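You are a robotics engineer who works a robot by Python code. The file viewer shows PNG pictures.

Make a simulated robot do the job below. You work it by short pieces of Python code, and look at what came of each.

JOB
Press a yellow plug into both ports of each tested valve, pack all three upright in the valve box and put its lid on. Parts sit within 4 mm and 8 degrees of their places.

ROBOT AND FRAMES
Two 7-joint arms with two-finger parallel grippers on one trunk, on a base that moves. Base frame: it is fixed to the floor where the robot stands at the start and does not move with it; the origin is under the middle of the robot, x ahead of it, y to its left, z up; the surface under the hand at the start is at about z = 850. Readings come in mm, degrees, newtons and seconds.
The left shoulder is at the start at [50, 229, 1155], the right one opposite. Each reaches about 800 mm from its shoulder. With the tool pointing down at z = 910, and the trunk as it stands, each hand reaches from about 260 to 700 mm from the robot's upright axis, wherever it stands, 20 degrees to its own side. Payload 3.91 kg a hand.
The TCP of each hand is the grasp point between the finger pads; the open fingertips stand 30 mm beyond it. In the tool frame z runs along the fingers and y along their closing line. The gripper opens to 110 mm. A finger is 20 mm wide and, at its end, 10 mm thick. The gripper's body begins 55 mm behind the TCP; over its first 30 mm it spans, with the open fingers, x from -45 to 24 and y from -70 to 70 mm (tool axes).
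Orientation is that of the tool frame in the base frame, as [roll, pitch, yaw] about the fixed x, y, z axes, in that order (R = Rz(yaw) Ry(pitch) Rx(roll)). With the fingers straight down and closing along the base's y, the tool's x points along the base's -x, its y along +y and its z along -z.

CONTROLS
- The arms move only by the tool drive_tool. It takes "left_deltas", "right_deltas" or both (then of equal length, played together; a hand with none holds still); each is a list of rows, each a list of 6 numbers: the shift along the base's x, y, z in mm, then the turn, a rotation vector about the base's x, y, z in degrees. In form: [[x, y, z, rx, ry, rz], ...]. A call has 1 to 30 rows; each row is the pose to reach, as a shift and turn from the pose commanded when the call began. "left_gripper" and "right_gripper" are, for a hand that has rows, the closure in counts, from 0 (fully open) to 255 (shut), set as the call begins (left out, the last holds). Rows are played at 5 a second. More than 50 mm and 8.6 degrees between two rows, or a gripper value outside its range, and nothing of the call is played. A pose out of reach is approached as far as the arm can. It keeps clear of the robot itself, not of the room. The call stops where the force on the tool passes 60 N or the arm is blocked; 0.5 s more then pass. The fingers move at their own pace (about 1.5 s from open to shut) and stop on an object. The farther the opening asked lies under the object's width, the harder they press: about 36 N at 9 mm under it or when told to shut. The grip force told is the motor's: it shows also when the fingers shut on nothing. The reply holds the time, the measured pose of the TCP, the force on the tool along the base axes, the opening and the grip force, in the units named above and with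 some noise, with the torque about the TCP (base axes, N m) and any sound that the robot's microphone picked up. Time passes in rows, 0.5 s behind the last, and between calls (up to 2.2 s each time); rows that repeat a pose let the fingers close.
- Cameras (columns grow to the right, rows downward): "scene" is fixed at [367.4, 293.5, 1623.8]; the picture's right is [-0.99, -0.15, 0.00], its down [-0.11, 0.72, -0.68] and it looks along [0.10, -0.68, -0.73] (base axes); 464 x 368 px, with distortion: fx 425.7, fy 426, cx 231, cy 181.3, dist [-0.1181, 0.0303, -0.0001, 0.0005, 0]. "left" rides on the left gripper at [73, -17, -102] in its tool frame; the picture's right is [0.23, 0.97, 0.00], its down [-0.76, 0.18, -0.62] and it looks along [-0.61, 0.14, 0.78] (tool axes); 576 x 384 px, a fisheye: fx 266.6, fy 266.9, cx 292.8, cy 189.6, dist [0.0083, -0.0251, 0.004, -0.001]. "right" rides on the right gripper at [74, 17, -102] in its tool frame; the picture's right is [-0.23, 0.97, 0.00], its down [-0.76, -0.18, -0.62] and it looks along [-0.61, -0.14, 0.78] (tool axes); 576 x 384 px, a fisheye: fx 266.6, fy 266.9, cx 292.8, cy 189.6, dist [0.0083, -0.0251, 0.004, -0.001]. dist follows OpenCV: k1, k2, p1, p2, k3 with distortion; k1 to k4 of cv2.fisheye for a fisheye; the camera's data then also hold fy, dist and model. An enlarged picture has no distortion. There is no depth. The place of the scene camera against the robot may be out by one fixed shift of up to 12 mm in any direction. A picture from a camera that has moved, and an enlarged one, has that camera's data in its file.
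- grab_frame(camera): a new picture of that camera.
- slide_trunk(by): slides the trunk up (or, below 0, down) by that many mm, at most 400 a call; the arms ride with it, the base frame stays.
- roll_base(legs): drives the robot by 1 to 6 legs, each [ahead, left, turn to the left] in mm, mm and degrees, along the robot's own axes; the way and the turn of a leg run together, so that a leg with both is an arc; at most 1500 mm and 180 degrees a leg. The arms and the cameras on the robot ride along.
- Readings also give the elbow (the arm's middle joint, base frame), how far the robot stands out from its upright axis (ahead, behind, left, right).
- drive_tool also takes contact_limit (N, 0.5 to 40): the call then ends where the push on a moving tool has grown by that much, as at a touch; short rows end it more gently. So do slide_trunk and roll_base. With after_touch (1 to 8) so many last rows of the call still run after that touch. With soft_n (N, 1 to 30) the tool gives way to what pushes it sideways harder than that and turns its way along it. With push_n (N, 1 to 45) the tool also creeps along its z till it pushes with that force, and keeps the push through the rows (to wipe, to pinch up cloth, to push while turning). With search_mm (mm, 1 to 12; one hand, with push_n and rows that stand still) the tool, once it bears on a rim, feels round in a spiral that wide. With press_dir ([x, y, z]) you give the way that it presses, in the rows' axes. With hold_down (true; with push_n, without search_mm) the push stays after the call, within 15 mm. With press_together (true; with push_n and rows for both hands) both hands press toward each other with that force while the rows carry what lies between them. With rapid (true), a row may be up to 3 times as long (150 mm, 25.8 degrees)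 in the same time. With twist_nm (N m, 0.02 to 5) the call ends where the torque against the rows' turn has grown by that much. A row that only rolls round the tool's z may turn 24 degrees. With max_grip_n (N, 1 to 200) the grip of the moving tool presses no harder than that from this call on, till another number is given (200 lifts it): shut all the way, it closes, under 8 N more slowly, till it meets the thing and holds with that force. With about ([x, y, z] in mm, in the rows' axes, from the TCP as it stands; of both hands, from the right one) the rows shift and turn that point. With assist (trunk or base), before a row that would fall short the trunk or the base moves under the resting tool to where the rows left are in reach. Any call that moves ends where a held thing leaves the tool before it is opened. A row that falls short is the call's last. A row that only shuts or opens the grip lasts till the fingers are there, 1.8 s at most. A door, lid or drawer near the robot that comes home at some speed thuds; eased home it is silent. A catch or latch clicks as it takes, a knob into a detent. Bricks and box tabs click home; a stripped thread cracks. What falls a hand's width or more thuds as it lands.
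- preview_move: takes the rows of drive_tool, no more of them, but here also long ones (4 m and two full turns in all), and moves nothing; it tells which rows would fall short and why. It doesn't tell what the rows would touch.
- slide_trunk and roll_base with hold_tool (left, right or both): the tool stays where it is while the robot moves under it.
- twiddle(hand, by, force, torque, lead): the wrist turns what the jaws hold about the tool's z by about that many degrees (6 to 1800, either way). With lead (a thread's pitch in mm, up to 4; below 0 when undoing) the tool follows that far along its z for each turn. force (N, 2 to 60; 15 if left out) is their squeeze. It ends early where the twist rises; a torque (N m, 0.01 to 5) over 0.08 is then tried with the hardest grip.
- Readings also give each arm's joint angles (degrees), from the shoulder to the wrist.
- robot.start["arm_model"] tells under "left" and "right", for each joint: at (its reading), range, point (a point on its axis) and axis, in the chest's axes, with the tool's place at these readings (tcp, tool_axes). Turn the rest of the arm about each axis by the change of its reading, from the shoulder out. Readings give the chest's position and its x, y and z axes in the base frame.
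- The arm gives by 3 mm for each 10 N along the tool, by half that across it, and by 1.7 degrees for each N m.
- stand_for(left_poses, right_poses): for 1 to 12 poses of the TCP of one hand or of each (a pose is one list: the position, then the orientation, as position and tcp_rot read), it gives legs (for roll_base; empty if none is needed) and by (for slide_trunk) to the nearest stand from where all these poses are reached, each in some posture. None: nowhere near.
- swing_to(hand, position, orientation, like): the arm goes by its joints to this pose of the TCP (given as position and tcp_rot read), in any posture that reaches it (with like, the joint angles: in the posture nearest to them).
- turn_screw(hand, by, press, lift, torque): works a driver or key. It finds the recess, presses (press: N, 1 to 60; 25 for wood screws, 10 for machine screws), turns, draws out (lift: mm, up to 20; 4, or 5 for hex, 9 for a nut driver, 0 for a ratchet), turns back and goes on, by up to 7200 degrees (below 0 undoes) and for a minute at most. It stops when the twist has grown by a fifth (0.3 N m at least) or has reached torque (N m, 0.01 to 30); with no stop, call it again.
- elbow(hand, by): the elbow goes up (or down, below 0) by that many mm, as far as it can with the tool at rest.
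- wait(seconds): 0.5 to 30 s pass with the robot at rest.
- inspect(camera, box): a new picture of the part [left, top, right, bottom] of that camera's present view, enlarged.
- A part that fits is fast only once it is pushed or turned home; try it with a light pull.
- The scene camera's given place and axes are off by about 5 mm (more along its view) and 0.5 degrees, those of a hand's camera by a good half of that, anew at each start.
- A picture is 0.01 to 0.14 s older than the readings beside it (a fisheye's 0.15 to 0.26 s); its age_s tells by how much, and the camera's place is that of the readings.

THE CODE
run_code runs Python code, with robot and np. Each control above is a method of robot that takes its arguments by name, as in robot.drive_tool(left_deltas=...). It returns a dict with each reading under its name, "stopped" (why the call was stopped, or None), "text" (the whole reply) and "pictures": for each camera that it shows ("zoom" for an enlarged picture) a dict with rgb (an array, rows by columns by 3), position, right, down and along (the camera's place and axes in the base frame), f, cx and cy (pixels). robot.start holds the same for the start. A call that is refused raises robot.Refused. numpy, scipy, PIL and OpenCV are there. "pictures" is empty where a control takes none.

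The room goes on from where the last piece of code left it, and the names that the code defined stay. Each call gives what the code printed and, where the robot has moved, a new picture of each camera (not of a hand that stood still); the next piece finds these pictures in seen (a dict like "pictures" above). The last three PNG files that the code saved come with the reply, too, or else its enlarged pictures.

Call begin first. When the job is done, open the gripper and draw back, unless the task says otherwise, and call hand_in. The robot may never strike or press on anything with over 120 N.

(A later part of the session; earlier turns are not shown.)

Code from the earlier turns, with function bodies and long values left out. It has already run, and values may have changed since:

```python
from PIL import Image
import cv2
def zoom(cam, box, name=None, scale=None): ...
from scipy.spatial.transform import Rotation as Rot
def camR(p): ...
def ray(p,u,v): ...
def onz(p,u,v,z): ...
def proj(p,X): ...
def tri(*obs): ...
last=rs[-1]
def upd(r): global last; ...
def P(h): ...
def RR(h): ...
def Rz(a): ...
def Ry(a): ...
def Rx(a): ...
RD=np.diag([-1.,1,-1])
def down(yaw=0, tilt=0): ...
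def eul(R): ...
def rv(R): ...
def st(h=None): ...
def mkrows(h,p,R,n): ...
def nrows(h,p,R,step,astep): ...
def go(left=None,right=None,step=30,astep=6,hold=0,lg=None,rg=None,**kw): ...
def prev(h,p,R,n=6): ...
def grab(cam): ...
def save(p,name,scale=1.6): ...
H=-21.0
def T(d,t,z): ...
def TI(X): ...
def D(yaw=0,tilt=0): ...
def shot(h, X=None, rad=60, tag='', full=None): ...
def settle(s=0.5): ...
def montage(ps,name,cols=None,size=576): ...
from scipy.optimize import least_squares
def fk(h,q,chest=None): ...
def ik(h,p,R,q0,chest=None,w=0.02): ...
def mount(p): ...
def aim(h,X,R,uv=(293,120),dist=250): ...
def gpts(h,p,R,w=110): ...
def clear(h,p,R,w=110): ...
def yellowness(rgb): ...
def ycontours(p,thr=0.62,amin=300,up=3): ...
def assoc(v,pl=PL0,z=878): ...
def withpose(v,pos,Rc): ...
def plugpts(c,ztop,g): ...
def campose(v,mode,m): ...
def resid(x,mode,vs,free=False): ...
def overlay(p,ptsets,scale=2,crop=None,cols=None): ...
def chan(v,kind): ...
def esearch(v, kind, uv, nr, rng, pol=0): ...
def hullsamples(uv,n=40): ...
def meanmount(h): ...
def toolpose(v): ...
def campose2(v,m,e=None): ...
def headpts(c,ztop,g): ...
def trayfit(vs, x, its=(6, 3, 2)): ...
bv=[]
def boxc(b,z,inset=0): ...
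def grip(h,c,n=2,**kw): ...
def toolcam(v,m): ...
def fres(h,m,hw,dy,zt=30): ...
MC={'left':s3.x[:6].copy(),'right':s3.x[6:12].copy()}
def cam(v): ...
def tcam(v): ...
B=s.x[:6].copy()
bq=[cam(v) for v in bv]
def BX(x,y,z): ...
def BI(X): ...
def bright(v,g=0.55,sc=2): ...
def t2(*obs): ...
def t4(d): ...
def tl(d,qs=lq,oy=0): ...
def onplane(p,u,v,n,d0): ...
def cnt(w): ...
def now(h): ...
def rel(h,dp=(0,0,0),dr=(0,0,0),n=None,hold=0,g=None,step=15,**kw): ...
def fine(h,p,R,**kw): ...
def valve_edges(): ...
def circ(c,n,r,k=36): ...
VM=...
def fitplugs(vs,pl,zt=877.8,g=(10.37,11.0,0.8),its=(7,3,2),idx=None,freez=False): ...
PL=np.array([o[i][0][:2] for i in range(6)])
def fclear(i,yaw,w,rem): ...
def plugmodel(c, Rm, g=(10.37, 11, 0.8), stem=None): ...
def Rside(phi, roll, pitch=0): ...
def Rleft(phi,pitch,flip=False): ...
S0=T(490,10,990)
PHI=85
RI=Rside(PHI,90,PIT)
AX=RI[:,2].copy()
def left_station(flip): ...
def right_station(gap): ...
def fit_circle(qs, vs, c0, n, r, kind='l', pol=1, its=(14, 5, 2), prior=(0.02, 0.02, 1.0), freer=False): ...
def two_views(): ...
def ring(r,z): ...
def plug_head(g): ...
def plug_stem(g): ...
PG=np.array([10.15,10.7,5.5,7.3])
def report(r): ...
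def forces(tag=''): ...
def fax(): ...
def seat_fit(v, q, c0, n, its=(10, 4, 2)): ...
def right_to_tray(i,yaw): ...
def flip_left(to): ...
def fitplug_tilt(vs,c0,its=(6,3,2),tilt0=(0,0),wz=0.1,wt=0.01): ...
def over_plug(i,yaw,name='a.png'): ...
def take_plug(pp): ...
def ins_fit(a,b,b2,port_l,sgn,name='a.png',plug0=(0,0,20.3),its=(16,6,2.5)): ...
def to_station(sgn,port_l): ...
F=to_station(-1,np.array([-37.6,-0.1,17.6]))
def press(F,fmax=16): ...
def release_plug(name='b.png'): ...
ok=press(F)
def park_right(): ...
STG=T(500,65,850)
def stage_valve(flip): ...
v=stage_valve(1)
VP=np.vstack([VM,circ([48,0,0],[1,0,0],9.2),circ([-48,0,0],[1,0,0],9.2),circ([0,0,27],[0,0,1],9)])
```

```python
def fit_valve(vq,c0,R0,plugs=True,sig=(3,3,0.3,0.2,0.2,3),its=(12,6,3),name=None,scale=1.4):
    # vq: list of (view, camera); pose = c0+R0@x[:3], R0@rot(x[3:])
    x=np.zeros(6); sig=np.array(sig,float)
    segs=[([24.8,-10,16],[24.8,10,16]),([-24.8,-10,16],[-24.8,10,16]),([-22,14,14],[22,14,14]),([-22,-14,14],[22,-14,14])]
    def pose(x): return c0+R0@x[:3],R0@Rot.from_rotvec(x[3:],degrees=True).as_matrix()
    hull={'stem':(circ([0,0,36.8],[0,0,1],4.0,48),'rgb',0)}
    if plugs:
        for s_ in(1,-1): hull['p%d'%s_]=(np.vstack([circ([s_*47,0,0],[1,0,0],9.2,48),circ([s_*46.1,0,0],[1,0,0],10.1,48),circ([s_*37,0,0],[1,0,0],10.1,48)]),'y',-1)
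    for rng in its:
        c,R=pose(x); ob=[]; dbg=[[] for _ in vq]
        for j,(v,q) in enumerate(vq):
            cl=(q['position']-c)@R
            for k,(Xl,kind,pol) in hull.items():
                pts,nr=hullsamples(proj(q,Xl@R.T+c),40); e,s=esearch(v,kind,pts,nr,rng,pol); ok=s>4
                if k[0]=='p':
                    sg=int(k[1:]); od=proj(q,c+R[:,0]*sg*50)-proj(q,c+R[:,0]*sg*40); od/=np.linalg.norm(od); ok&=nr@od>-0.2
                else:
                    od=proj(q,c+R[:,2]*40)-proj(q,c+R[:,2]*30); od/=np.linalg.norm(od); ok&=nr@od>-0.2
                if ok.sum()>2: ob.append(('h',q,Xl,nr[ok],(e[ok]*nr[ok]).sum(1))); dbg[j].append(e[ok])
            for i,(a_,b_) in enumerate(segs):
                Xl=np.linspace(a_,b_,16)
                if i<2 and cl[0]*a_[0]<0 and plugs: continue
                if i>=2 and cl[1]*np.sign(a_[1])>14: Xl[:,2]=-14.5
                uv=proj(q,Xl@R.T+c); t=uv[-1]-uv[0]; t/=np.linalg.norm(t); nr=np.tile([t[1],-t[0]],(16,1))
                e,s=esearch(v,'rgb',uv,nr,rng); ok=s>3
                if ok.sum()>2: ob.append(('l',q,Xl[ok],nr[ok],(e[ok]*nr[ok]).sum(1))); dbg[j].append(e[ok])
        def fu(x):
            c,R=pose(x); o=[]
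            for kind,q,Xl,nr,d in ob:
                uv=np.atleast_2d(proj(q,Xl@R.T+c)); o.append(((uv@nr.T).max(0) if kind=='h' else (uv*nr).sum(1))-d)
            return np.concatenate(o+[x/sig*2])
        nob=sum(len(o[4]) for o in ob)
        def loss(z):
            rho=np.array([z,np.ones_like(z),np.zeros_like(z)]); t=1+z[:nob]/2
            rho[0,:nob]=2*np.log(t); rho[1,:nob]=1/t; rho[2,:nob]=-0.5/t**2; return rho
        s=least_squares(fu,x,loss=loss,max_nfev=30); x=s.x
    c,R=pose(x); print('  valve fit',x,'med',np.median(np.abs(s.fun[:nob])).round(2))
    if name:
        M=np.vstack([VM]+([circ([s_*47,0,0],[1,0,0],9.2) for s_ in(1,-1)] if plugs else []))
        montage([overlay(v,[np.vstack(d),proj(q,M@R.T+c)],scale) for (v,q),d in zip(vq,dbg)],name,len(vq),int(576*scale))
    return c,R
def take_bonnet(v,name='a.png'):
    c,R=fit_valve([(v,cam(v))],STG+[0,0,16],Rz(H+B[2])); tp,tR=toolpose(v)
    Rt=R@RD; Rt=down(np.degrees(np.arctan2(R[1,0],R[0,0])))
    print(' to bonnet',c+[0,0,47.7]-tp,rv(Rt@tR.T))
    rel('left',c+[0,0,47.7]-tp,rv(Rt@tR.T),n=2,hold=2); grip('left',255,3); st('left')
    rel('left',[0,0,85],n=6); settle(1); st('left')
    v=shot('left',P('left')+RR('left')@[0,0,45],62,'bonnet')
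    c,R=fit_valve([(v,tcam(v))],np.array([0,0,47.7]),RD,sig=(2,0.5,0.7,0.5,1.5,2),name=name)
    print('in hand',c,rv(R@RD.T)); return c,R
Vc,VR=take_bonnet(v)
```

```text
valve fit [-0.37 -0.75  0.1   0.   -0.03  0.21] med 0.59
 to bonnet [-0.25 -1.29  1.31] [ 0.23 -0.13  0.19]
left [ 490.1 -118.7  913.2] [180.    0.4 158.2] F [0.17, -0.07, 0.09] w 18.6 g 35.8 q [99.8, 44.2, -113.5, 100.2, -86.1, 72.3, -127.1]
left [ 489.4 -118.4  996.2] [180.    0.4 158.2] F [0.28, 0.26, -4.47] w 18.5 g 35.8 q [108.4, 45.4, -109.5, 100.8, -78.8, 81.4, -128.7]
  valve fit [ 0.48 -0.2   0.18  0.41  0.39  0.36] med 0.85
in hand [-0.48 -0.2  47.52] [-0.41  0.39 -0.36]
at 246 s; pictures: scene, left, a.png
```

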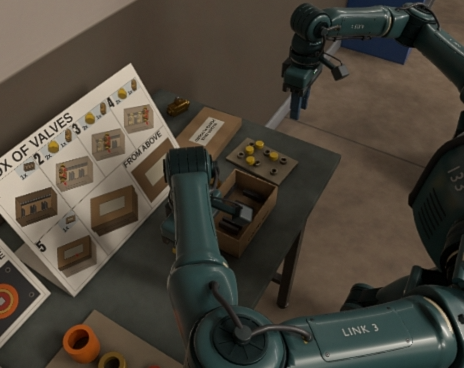

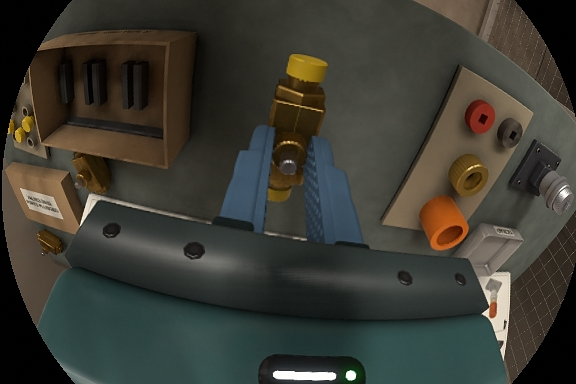

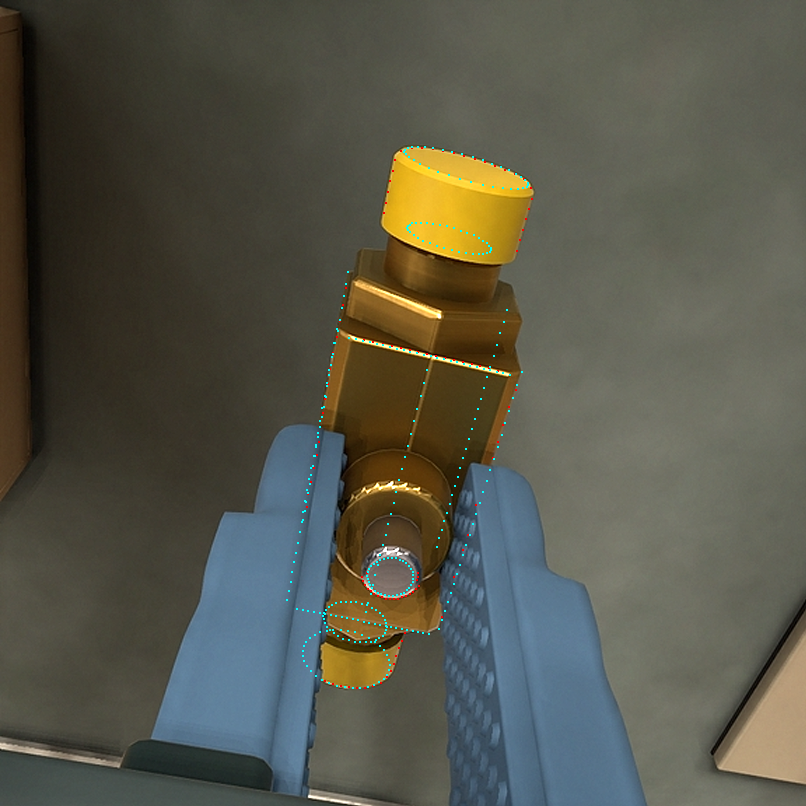

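```python
def handmask(v,q,pts3):
    # True where a point is not hidden by the fingers or the gripper (by colour and by row)
    uv=np.atleast_2d(proj(q,pts3)); im=cv2.GaussianBlur(v['rgb'].astype(np.float32),(0,0),1.5)
    blue=(im[...,2]>im[...,0]*1.12+2).astype(np.uint8); blue=cv2.dilate(blue,np.ones((15,15),np.uint8))
    Hh,W=blue.shape; u=np.clip(uv[:,0].astype(int),0,W-1); w=np.clip(uv[:,1].astype(int),0,Hh-1)
    return (blue[w,u]==0)&(uv[:,0]>4)&(uv[:,0]<W-5)&(uv[:,1]>4)&(uv[:,1]<Hh-5)
def fit_lines(vq,segs,c0,R0,sig,its=(6,3,2),name=None,scale=1.5,vis=None,npts=30,smin=3):
    x=np.zeros(6); sig=np.array(sig,float)
    def pose(x): return c0+R0@x[:3],R0@Rot.from_rotvec(x[3:],degrees=True).as_matrix()
    for rng in its:
        c,R=pose(x); ob=[]; dbg=[[np.zeros((1,2))] for _ in vq]
        for j,(v,q) in enumerate(vq):
            cl=(q['position']-c)@R
            for sg in (segs(cl) if callable(segs) else segs):
                Xl=np.linspace(sg[0],sg[1],npts); Xw=Xl@R.T+c; uv=proj(q,Xw); t=np.gradient(uv,axis=0); t/=np.linalg.norm(t,axis=1)[:,None]; nr=np.c_[t[:,1],-t[:,0]]
                e,s=esearch(v,'rgb',uv,nr,rng); ok=(s>smin)&handmask(v,q,Xw)
                if vis: ok&=vis(v,q,Xw)
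                if ok.sum()>2: ob.append((q,Xl[ok],nr[ok],(e[ok]*nr[ok]).sum(1))); dbg[j].append(e[ok])
        def fu(x):
            c,R=pose(x); return np.concatenate([(proj(q,Xl@R.T+c)*nr).sum(1)-d for q,Xl,nr,d in ob]+[x/sig*2])
        nob=sum(len(o[3]) for o in ob)
        def loss(z):
            rho=np.array([z,np.ones_like(z),np.zeros_like(z)]); t=1+z[:nob]
            rho[0,:nob]=np.log(t); rho[1,:nob]=1/t; rho[2,:nob]=-1/t**2; return rho
        s=least_squares(fu,x,loss=loss,max_nfev=30); x=s.x
    c,R=pose(x); print('  line fit',x,'med',np.median(np.abs(s.fun[:nob])).round(2),nob)
    if name:
        ims=[]
        for (v,q),d in zip(vq,dbg):
            M=np.vstack([np.linspace(sg[0],sg[1],80) for sg in (segs((q['position']-c)@R) if callable(segs) else segs)])
            ims.append(overlay(v,[proj(q,M@R.T+c),np.vstack(d)],scale,cols=[(0,255,255),(255,0,0)]))
        montage(ims,name,len(vq),int(576*scale))
    return c,R
def rect(a,b,z,m=3): return [([-a,-b+m,z],[-a,b-m,z]),([a,-b+m,z],[a,b-m,z]),([-a+m,-b,z],[a-m,-b,z]),([-a+m,b,z],[a-m,b,z])]
def boxsegs(cl):
    S=rect(52.45,84.55,0)
    for sg,visible in zip(rect(55.45,87.55,0),[cl[0]>-55.45,cl[0]<55.45,cl[1]>-87.55,cl[1]<87.55]):
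        if visible: S.append(sg)
    return S
BC=BX(0,0,911.3); BR=Rz(H+B[2])
def over_slot(y,Vc,VR,name='a.png'):
    Rt=BR@VR.T; p=BC+BR@[0,y,0]+[0,0,8+16]-Rt@Vc
    go(left=(p+[0,0,14],Rt)); settle(); fine('left',p,Rt); settle(0.7)
    v=shot('left',BC+BR@[-10,y*0.6,0],100,'slot'); q=cam(v); tp,tR=toolpose(v)
    vh=cv2.convexHull(proj(q,(np.array([[x,y_,z] for x in(-48,48) for y_ in(-16,16) for z in(-16,16)])@VR.T+Vc)@tR.T+tp).astype(np.float32))
    vis=lambda v,q,X: np.array([cv2.pointPolygonTest(vh,(float(u),float(w)),True)<-4 for u,w in proj(q,X)])
    c,R=fit_lines([(v,q)],boxsegs,BC,BR,(2,2,0.5,0.05,0.05,1),name=name,vis=vis)
    now_c=tp+tR@Vc; print('valve in box frame',(now_c-c)@R,rv(R.T@tR@VR))
    return c+R@[0,y,0]+[0,0,8+16]-now_c, rv(R@(tR@VR).T)
dp,dr=over_slot(55,Vc,VR)
```

```text
!! left off by 3.2 mm 0.7 deg
  fine left [  0.51   1.23 -16.21] [ 0.1  -0.34 -0.42]
  line fit [-0.86 -0.26  0.47 -0.   -0.01  0.01] med 0.17 135
valve in box frame [ 0.59 54.9  23.21] [ 0.11 -0.05 -0.1 ]
at 249 s; pictures: scene, left, a.png
```

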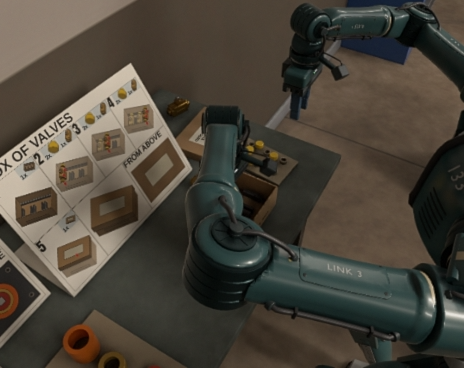

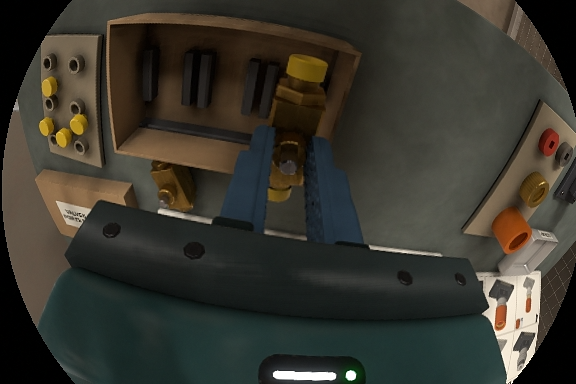

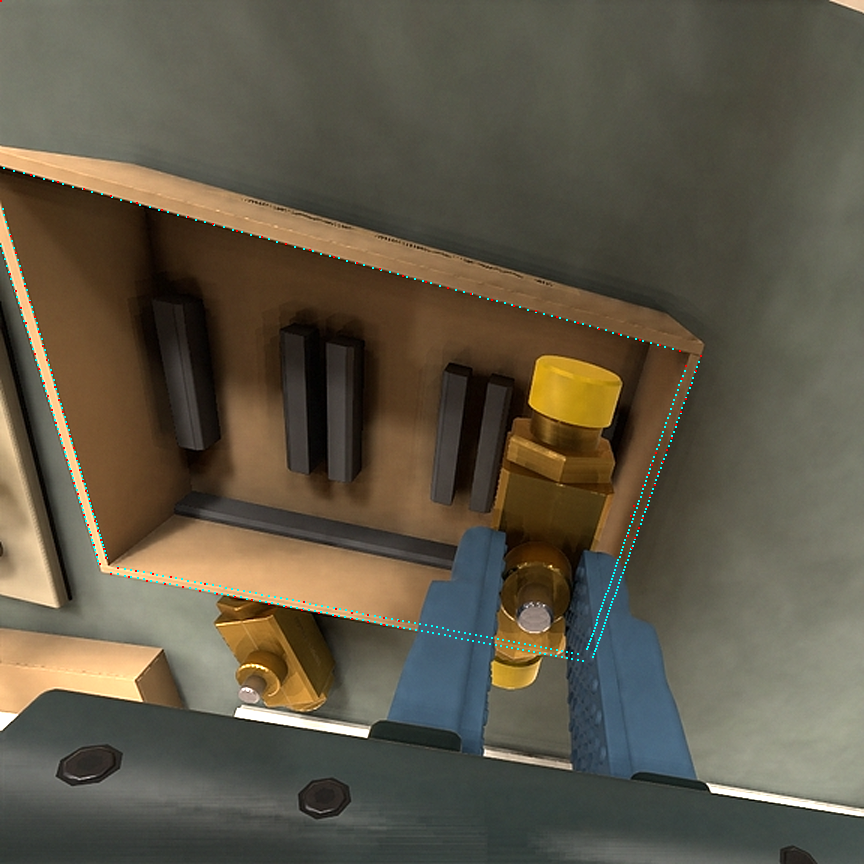

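```python
def lower_in(dp,dr):
    rel('left',dp,dr,n=1,hold=1)
    r=rel('left',[0,0,-45],n=6,contact_limit=3); settle(); st('left')
    if r['stopped']: return False
    r=rel('left',[0,0,-17],n=6,contact_limit=3); settle(); st('left')
    if r['stopped']: return False
    for i in range(8):
        rel('left',[0,0,-1.2],n=1,hold=3); fz=last['left_mean force'][2]; print('  ',P('left')[2],last['left_mean force'])
        if fz>-0.7: break
    return abs(now('left')[0][2]-(853+63.6))<2.2
def let_go(y,name='b.png'):
    grip('left',cnt(27),3); st('left'); rel('left',[0,0,75],n=6,contact_limit=5); settle(); grip('left',cnt(70),2); settle()
    v=shot('left',BC+BR@[0,y*0.6,-30],100,'packed'); save(bright(v,.7,1.5),name,1); return v
ok=lower_in(dp,dr); print(ok)
if ok: v=let_go(55)
```

```text
left [ 460.1 -243.2  937.7] [-179.8    0.6  157.6] F [-0.03, -0.05, -3.83] w 18.5 g 36.0 q [100.5, 23.9, -109.7, 90.5, -80.5, 74.2, -117.9]
left [ 460.8 -242.8  921.7] [-179.6    0.5  157.8] F [0.24, 0.08, -4.09] w 18.5 g 35.9 q [98.7, 23.8, -110.5, 90.2, -82.0, 72.6, -117.7]
   921.8 [-0.09, -0.05, -4.34]
   919.8 [-0.12, -0.18, -4.53]
   917.9 [0.24, 0.11, -4.24]
   917.3 [-0.1, -0.11, -4.22]
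   917.1 [-0.06, 0.11, -0.96]
   917.1 [-0.29, -0.33, 2.11]
True
left [ 459.6 -242.9  917.1] [-179.7    0.5  157.6] F [0.03, 0.38, -0.2] w 27.0 g 0.0 q [98.2, 23.6, -110.7, 90.0, -82.4, 72.3, -117.7]
at 268 s; pictures: scene, left, b.png
```

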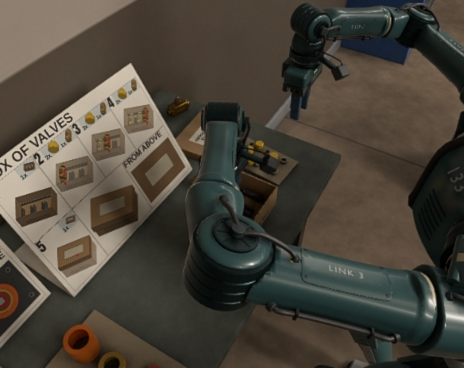

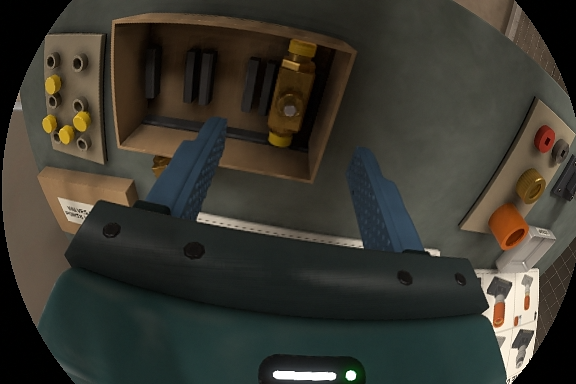

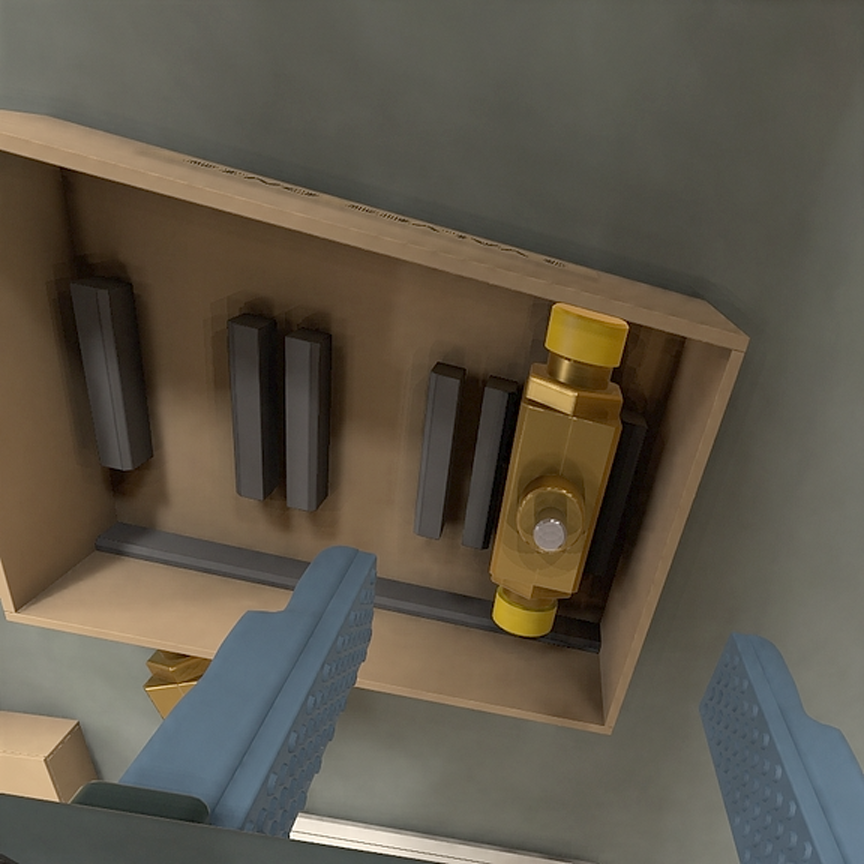

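```python
c,R=fit_valve([(v,cam(v))],BC+BR@[0,55,-42.3],BR); print('valve 1 in box',(c-BC)@BR,rv(R@BR.T))
st_=tri((bq[3],327/2,1046/2),(bq[1],375/2,910/2),(bq[6],21,144),(bq[2],260,1106-576)); print(TI(st_[0]),st_[1])
e1=TI(onz(bq[3],277/2,940/2,882)); e2=TI(onz(bq[3],319/2,1085/2,882)); yb=np.degrees(np.arctan2(*(e2-e1)[1::-1])); print(e1,e2,yb)
VBc,VBR=fit_valve([(bv[k],bq[k]) for k in (3,2)],np.r_[st_[0][:2],866],Rz(H+yb),plugs=False,its=(4,3,2),name='a.png')
VByaw=np.degrees(np.arctan2(VBR[1,0],VBR[0,0])); print(TI(VBc),VByaw-H)
q,e,m=ik('left',VBc+[0,0,17],down(VByaw),last['left_joint angles']); print(q,e,m)
print(last['robot x, y, heading'],TI(np.r_[last['robot x, y, heading'][:2],0]),last['stands out'],last['chest position'])
print(robot.stand_for(left_poses=[list(VBc+[0,0,17])+list(eul(down(VByaw)))])['text'])
print(robot.stand_for(right_poses=[list(T(858.7,-381.4,883))+list(eul(D(72.5-180)))])['text'])
```

```text
valve fit [-0.51  1.65 -0.04  0.03  0.02 -0.37] med 0.33
valve 1 in box [ -0.51  56.65 -42.34] [ 0.04  0.01 -0.37]
[ 631.04 -168.7   901.63] [0.31, 0.38, 0.1, 0.58]
[ 610.35 -189.    882.  ] [ 657.86 -171.52  882.  ] 20.2031211224883
  valve fit [-0.92  0.07  0.   -0.09 -0.04  0.82] med 0.49
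[ 630.15 -168.95  866.  ] 21.02489658873532
[  83.57  -16.83 -106.99   15.82  -77.07   79.95 -126.82] 0.15547445510233548 6.171167299521265
[-26.3, -147.6, -20.7] [  28.34 -147.22    0.  ] [531.0, 295.0, 409.0, 499.0] [-25.2, -151.2, 1159.1]
legs: [[150.0, 0.0, 0.0]]
by: 0.0
legs: [[150.0, 0.0, 0.0], [0.0, 0.0, 60.0]]
by: -200.0
at 268 s; pictures: scene, a.png
```

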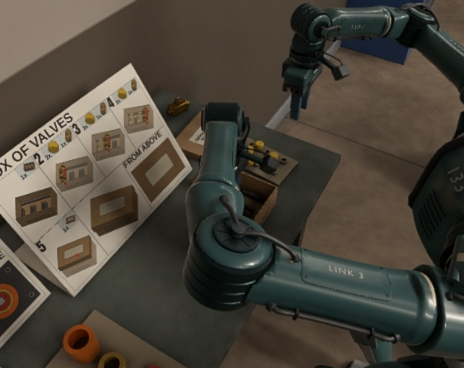

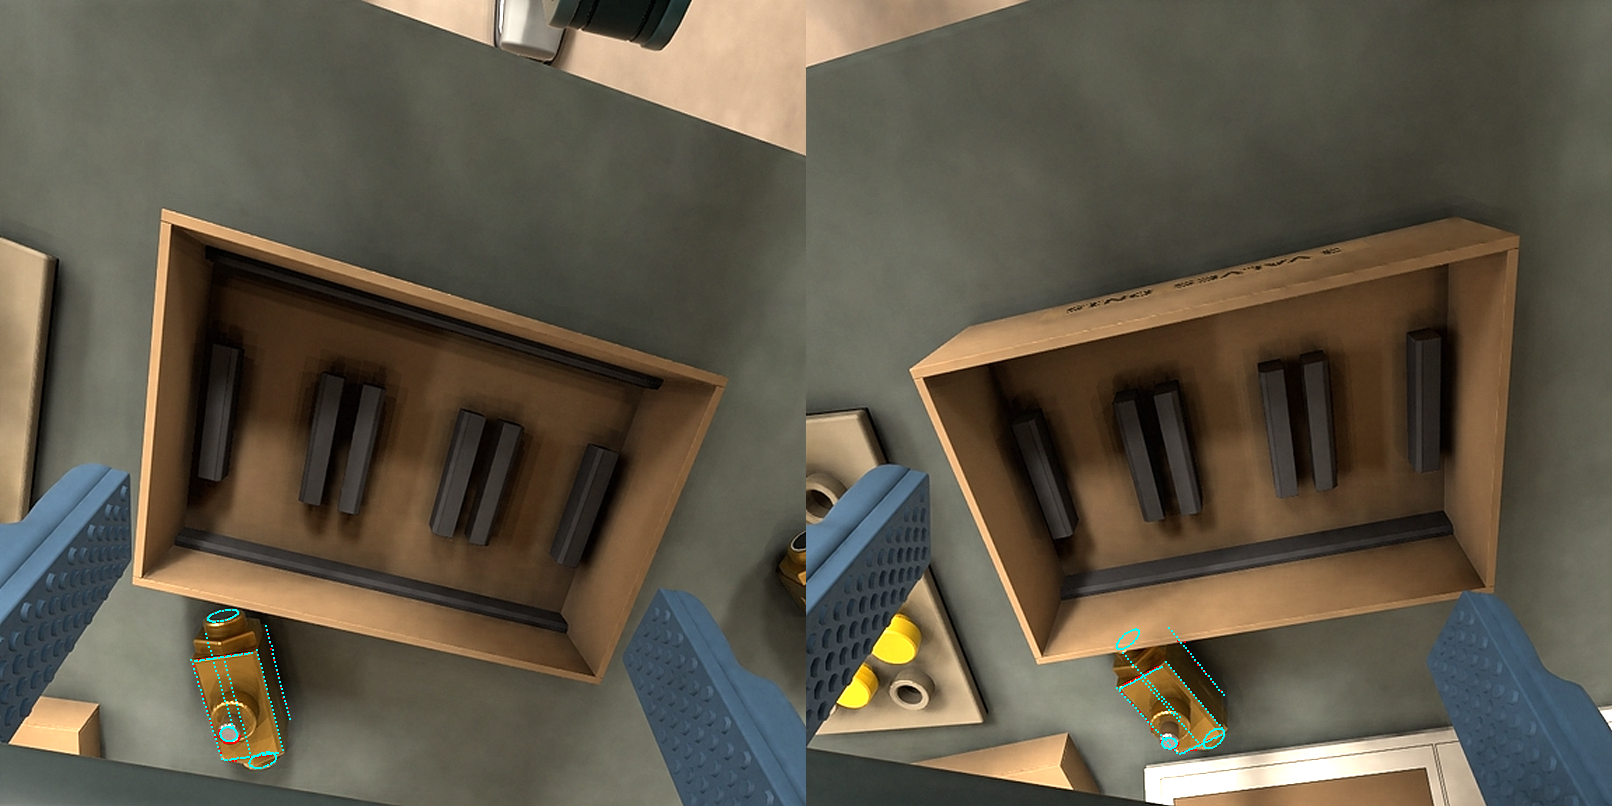

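```python
print('edge',TI(onz(bq[3],260,0,850)),TI(onz(bq[3],575,111,850)))
go(left=(T(490,-60,1030),D(10,0)))
r=upd(robot.roll_base(legs=[[38,-65,0]])); report(r); print(TI(np.r_[last['robot x, y, heading'][:2],0]),last['robot x, y, heading'])
def over_valve(h,c,yaw,name='a.png'):
    Rg=down(yaw); pg=np.r_[c[:2],883.5]
    go(**{h:(pg+[0,0,90],Rg),h[0]+'g':cnt(46)}); settle(); fine(h,pg+[0,0,60],Rg); settle(0.7); st(h)
    v=shot(h,c,55,'pre'); c2,R2=fit_valve([(v,cam(v))],c,Rz(yaw),plugs=False,its=(14,8,4,2),name=name); tp,tR=toolpose(v)
    y2=np.degrees(np.arctan2(R2[1,0],R2[0,0])); print('valve at',TI(c2),y2-H)
    return np.r_[c2[:2],883.5]-tp, rv(down(y2)@tR.T)
dp,dr=over_valve('left',VBc,VByaw); print(dp,dr)
```

```text
edge [ 383.63 -164.41  850.  ] [385.22  -4.53 850.  ]
  !! left off by 2.2 mm 0.3 deg
[  69.17 -214.24    0.  ] [-12.2, -224.8, -20.8]
  !! left off by 2.8 mm 0.0 deg
  fine left [ -1.56   1.32 -31.25] [0.07 0.08 0.  ]
left [ 528.  -385.1  941.9] [-179.9    0.   179.9] F [0.01, 0.19, 0.06] w 45.9 g 0.0 q [96.6, 8.7, -107.8, 61.7, -76.2, 78.4, -108.7]
  valve fit [ 0.62 -0.06  0.31  0.07 -0.02 -0.12] med 0.54
valve at [ 630.76 -168.79  866.32] 20.905507291696537
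[  0.93   1.52 -59.53] [ 0.05  0.05 -0.  ]
at 273 s; pictures: scene, right, left, a.png
```

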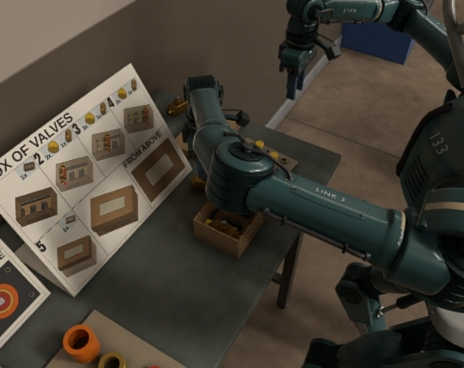

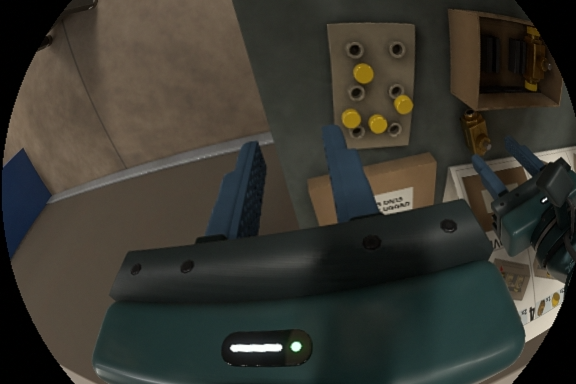

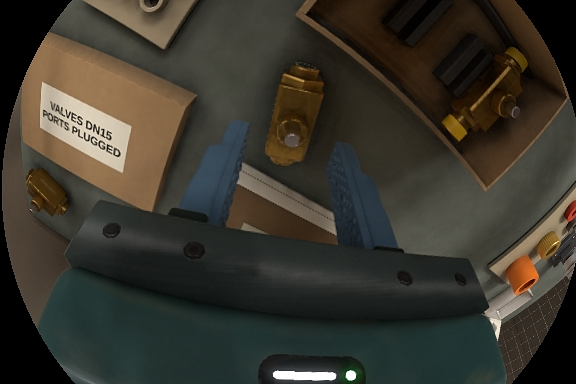

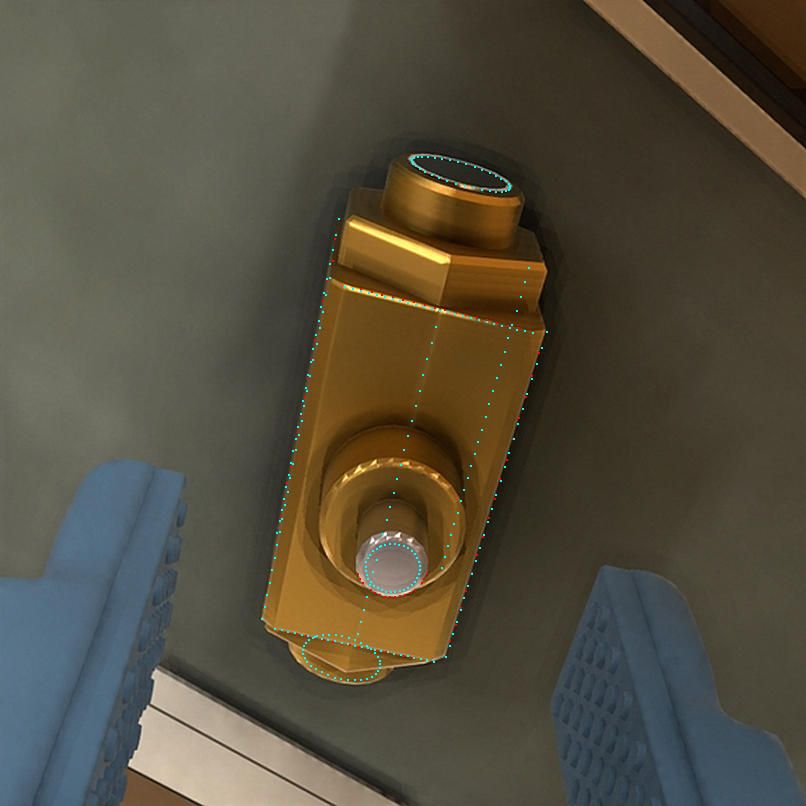

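```python
def take_valve(h,dp,dr):
    r=rel(h,dp,dr,n=6,contact_limit=6); settle()
    if r['stopped']: st(h); return None
    grip(h,255,3); rel(h,[0,0,110],n=8); settle(0.8); st(h)
    v=shot(h,P(h)+RR(h)@[0,0,17],55,'held')
    c,R=fit_valve([(v,tcam(v))],np.array([0,0,17.5]),RD,plugs=False,sig=(2,0.3,0.7,0.3,1,0.4),its=(10,5,2),name='b.png')
    print('in hand',c,rv(R@RD.T)); return c,R
Vh=take_valve('left',dp,dr)
if Vh is not None:
    go(left=(T(520,-40,1010),D(55,0))); go(left=left_station(0))
    go(right=(T(*PL[2],1030),D(-8,0))); pp=over_plug(2,-8); st()
```

```text
left [ 527.7 -381.4  990.5] [179.8   0.  179.9] F [0.03, -0.05, -4.48] w 27.7 g 35.7 q [100.4, 9.8, -105.6, 62.6, -74.5, 82.8, -108.8]
  valve fit [ 1.25 -0.03  0.99  0.05  0.72  0.09] med 0.45
in hand [-1.25 -0.03 16.51] [-0.05  0.72 -0.09]
  fine right [  0.8   -0.16 -39.98] [-0.04 -0.11  0.06]
plug seen at [ 526.36 -327.92  878.36    0.01   -0.  ] 0.22 vs [ 526.74 -328.71  878.36    0.      0.  ] in tool [ 0.35 -0.12 41.17]
left [ 466.4 -156.1 1002.1] [-179.5  -44.4 -116.8] F [-0.09, 0.3, -4.48] w 27.7 g 35.9 q [96.9, 69.6, -103.5, 103.3, -46.5, 65.2, -74.9]
right [ 374.5 -495.1  919.6] [179.9  -0.1 150.9] F [-0.06, 0.28, -0.5] w 29.5 g 0.0 q [80.7, 33.1, -88.2, 99.2, -98.1, 88.0, -105.7]
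at 290 s; pictures: scene, right, left, b.png, a.png
```

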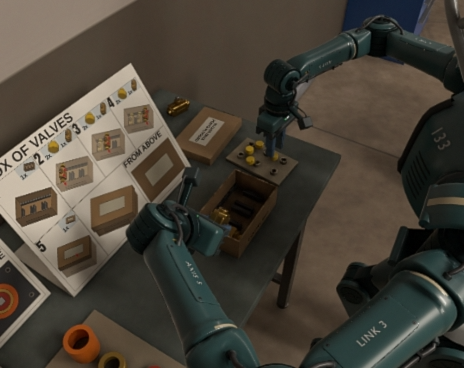

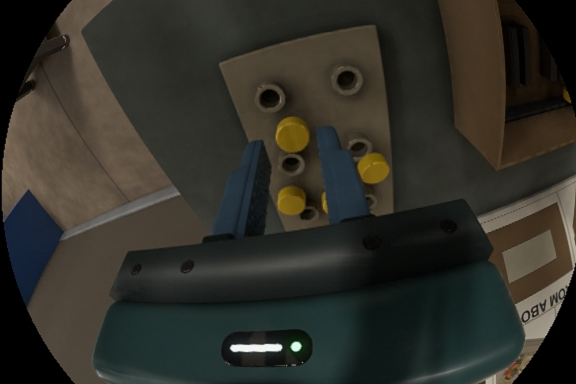

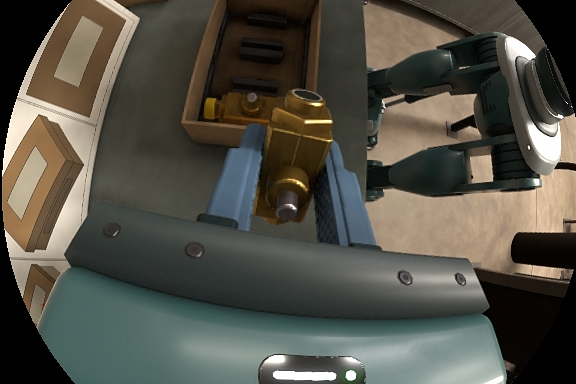

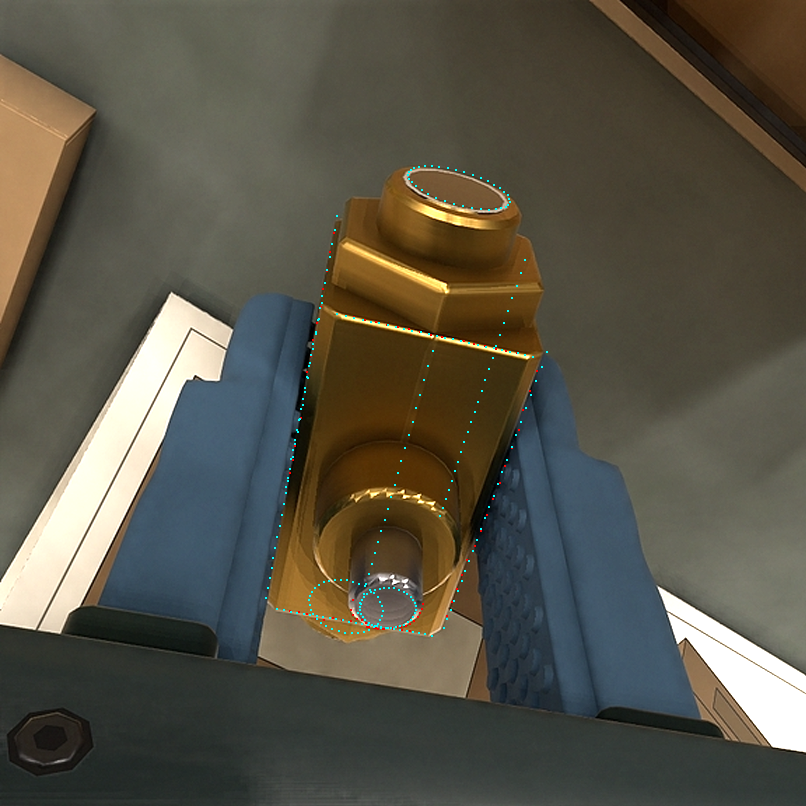

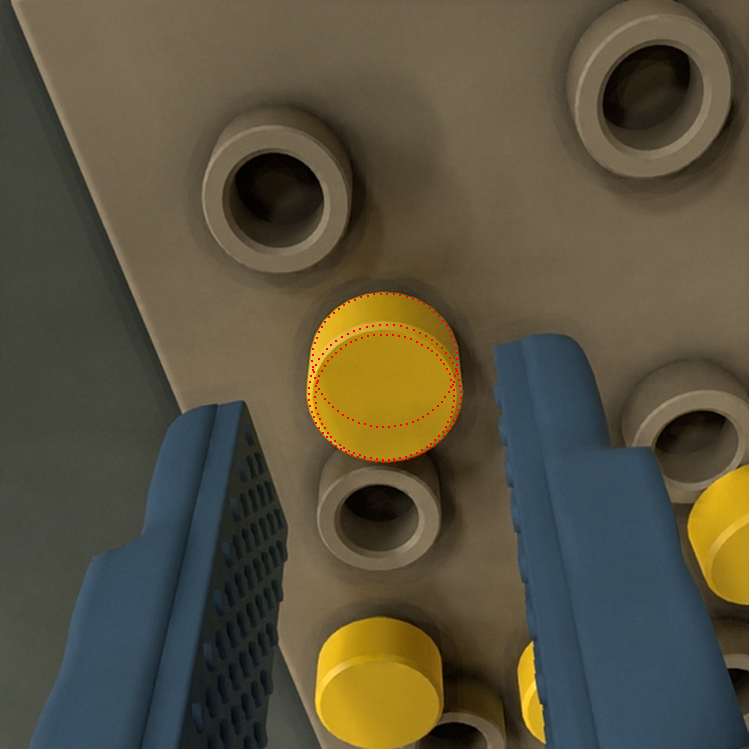

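```python
v=take_plug(pp)
Image.fromarray(overlay(v,[proj(tcam(v),plug_head(PG)+[0,0,20.5])],1.0)).save('b.png')
F=to_station(1,Vh[0]+[37,0,0]); st()
```

```text
right [ 373.9 -496.6  899.6] [-179.8    0.3  151.3] F [0.15, 0.34, -0.09] w 20.9 g 36.2 q [78.7, 33.0, -89.6, 98.7, -100.5, 85.9, -106.0]
  !! right off by 3.2 mm 0 deg
  !! right off by 2.1 mm 0.3 deg
  !! right off by 2.5 mm 0.2 deg
  fine right [  7.55  13.76 -15.19] [0.14 0.03 0.13]
hands [ 0.04 -0.25 -0.23] plug [-0.32  0.3  20.02  2.24] port [35.45 -0.16 16.21] med 0.51 {'headR': 32, 'portR': 50, 'portL': 60, 'stemL': 37}
gap 25.7 lateral (right tool) [-0.88  0.3  -0.  ] angle [-0.38 -2.41  0.01]
left [ 465.9 -156.  1002.1] [-179.9  -44.7 -116.5] F [0.02, 0.18, -4.47] w 27.7 g 36.5 q [97.1, 69.6, -103.7, 103.2, -46.1, 65.4, -74.9]
right [ 428.6 -230.7 1060.4] [135.1   0.1 153.9] F [-0.07, 0.31, -0.01] w 20.9 g 35.9 q [81.1, 11.1, -74.8, 98.0, -97.2, 59.5, -89.9]
at 301 s; pictures: scene, right, b.png, a.png
```

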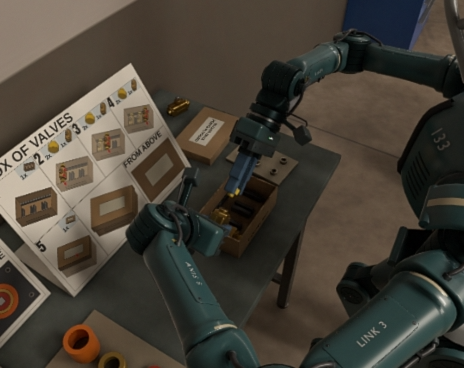

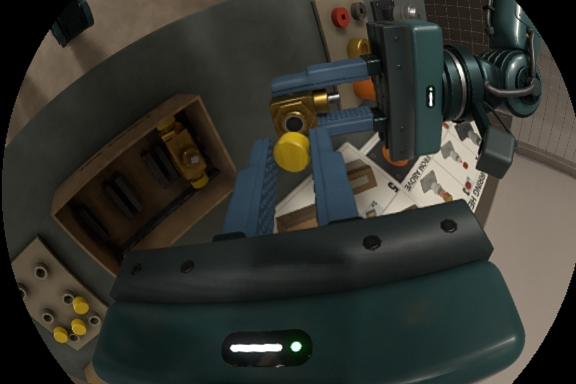

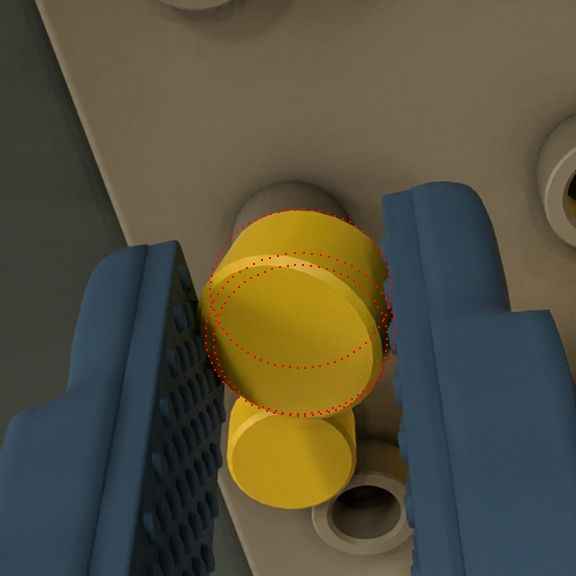

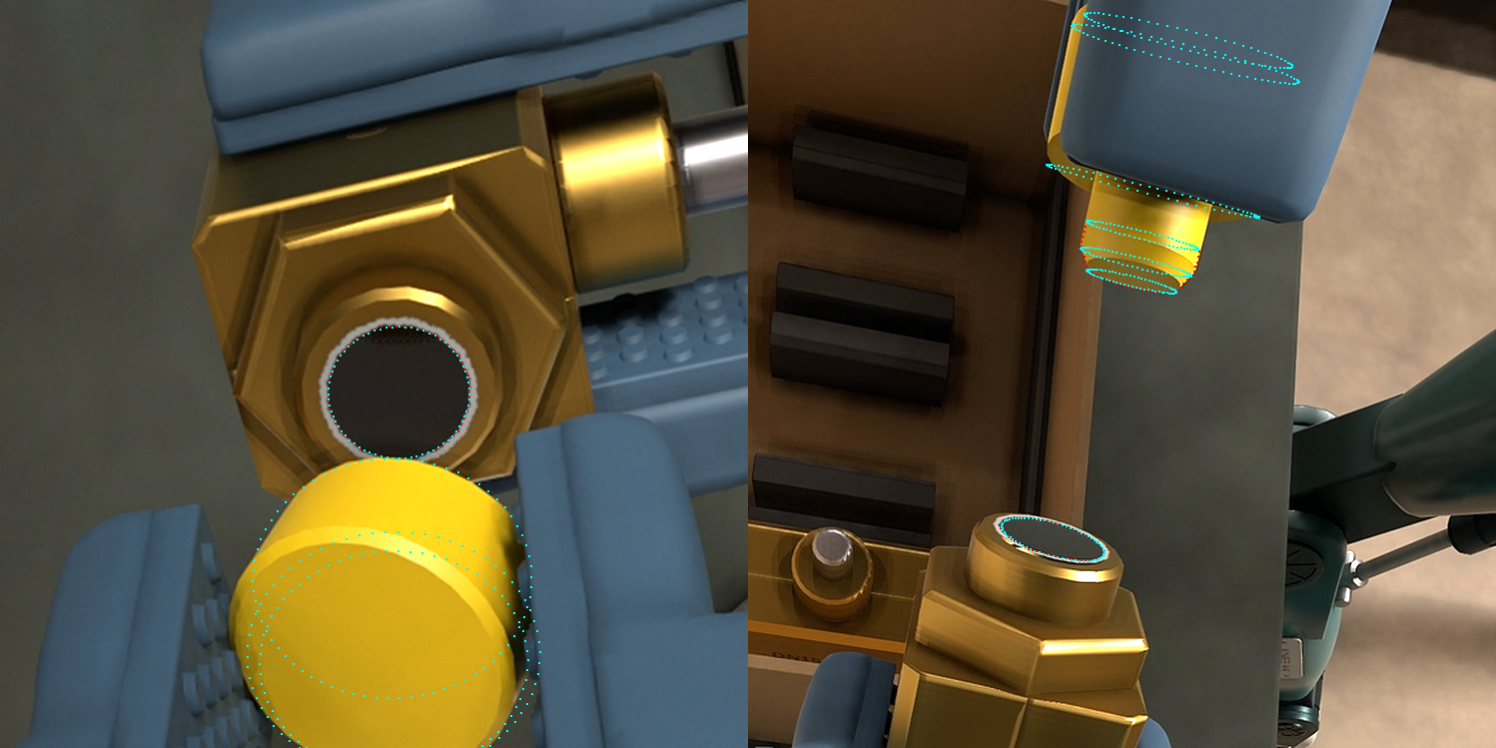

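```python
def ins_fit(a,b,b2,port_l,sgn,name='a.png',plug0=(0,0,20.3),its=(16,6,2.5),tx0=0,ty0=0,loose=False):
    pL,RL=toolpose(a); pR,RRt=toolpose(b); qa=cam(a); n=RL[:,0]*sgn; g=PG
    def build(x):
        pr=pR+x[:3]; Rp=RRt@Rx(x[10])@Ry(x[6]); c=pr+RRt@(x[3:6]+[0,0,5.3])-Rp[:,2]*5.3; port=pL+RL@x[7:10]
        qb=campose2(b,MC['right'],np.r_[x[:3],0,0,0]); qb2=campose2(b2,MC['right'],np.r_[pr-toolpose(b2)[0],rv(RRt@toolpose(b2)[1].T)])
        S={'headR':(b2,qb2,plug_head(g)@Rp.T+c,'y',-1),'portR':(b,qb,circ(port,n,6.0,72),'l',1)}
        if sgn>0: S.update({'portL':(a,qa,circ(port,n,6.0,72),'l',1),'stemL':(a,qa,plug_stem(g)@Rp.T+c,'y',-1),'headL':(a,qa,plug_head(g)@Rp.T+c,'y',-1)})
        return S,c,Rp,port,qb
    x0=np.r_[0,0,0,plug0,ty0,port_l,tx0]; x=x0.copy()
    sig=np.r_[.8,.8,.8,2,0.3,0.5,4 if loose else 1.5,0.4,0.3,0.7,6 if loose else 1]
    for rng in its:
        S,c,Rp,port,qb=build(x); obs={}; dbg={}
        for k,(v,q,X,kind,pol) in S.items():
            pts,nr=hullsamples(proj(q,X),60); e,s=esearch(v,kind,pts,nr,rng if 'port' not in k else min(rng,14),pol); ok=s>(4 if kind=='y' else 3)
            zdir=proj(q,c+Rp[:,2]*10)-proj(q,c); zdir/=np.linalg.norm(zdir)
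            if k=='stemL': ok&=nr@zdir>-0.3
            if k=='headL':
                xd=proj(q,c-Rp[:,0]*10)-proj(q,c); xd/=np.linalg.norm(xd); ok&=((pts-proj(q,c+Rp[:,2]*5))@xd>0.9*np.max((pts-proj(q,c+Rp[:,2]*5))@xd))
                if x[3]>-0.8: ok[:]=False
            if k=='headR':
                yd=proj(q,c+RRt[:,1]*10)-proj(q,c); yd/=np.linalg.norm(yd); ok&=nr@yd<0.75
            if k=='portR':
                hl=cv2.convexHull(proj(qb,plug_head(g)@Rp.T+c).astype(np.float32))
                ok&=np.array([cv2.pointPolygonTest(hl,(float(u),float(w)),True)<-10 for u,w in pts])
            if ok.sum()>2: obs[k]=(nr[ok],(e[ok]*nr[ok]).sum(1)); dbg[k]=e[ok]
        def fu(x):
            S=build(x)[0]
            return np.concatenate([(proj(S[k][1],S[k][2])@nr.T).max(0)-d for k,(nr,d) in obs.items()]+[(x-x0)/sig*2])
        nob=sum(len(d) for nr,d in obs.values())
        def loss(z):
            rho=np.array([z,np.ones_like(z),np.zeros_like(z)]); t=1+z[:nob]; w=np.sqrt(t)
            rho[0,:nob]=2*(w-1); rho[1,:nob]=1/w; rho[2,:nob]=-0.5/w**3; return rho
        s=least_squares(fu,x,loss=loss,max_nfev=30); x=s.x
    S,c,Rp,port,qb=build(x); tip=c+Rp[:,2]*(g[1]+g[3])
    print('hands',x[:3],'plug',x[3:6],'tilt x,y',x[[10,6]],'port',x[7:10],'med',np.median(np.abs(s.fun[:nob])).round(2),{k:len(o[1]) for k,o in obs.items()})
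    err=port-tip; gap=-err@n; lat=err+n*gap; ang=np.degrees(np.cross(Rp[:,2],-n))
    print('gap',round(gap,2),'lateral (right tool)',lat@RRt,'angle',ang@RRt)
    ims=[overlay(b,[dbg.get('portR',np.zeros((1,2))),np.vstack([proj(qb,S['portR'][2]),proj(qb,S['headR'][2])])],1.3)]
    if sgn>0: ims.append(overlay(a,[np.vstack([dbg[k] for k in dbg if k[-1]=='L']),np.vstack([proj(S[k][1],S[k][2]) for k in S if k[-1]=='L'])],1.3))
    montage(ims,name,len(ims),748)
    return dict(gap=gap,lat=lat,ang=ang,n=n,x=x,tip=tip,pR=pR+x[:3])
def refit(F,sgn,**kw):
    pL,RL=now('left'); port=pL+RL@F['x'][7:10]; tip=P('right')+RR('right')@[0,0,38]
    a=shot('left',(tip+port)/2,34,'ins') if sgn>0 else shot('left')
    b=shot('right',port,30,'ins'); b2=shot('right',P('right')+RR('right')@[0,0,25],25,'ins')
    k=dict(plug0=F['x'][3:6],ty0=F['x'][6],tx0=F['x'][10] if len(F['x'])>10 else 0,its=(14,8,4,2.5)); k.update(kw)
    return ins_fit(a,b,b2,F['x'][7:10],sgn,**k)
F=refit(F,1,tx0=-11,ty0=0,plug0=(0,0,20.3),loose=True)
```

```text
hands [ 0.27 -0.15 -0.35] plug [ 0.21 -0.08 19.65] tilt x,y [-18.19  -0.6 ] port [35.49 -0.22 16.1 ] med 0.31 {'headR': 42, 'portR': 49, 'portL': 60, 'stemL': 37}
gap 26.41 lateral (right tool) [-0.47 -3.23  0.02] angle [17.52  0.43  0.05]
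at 301 s; pictures: a.png
```

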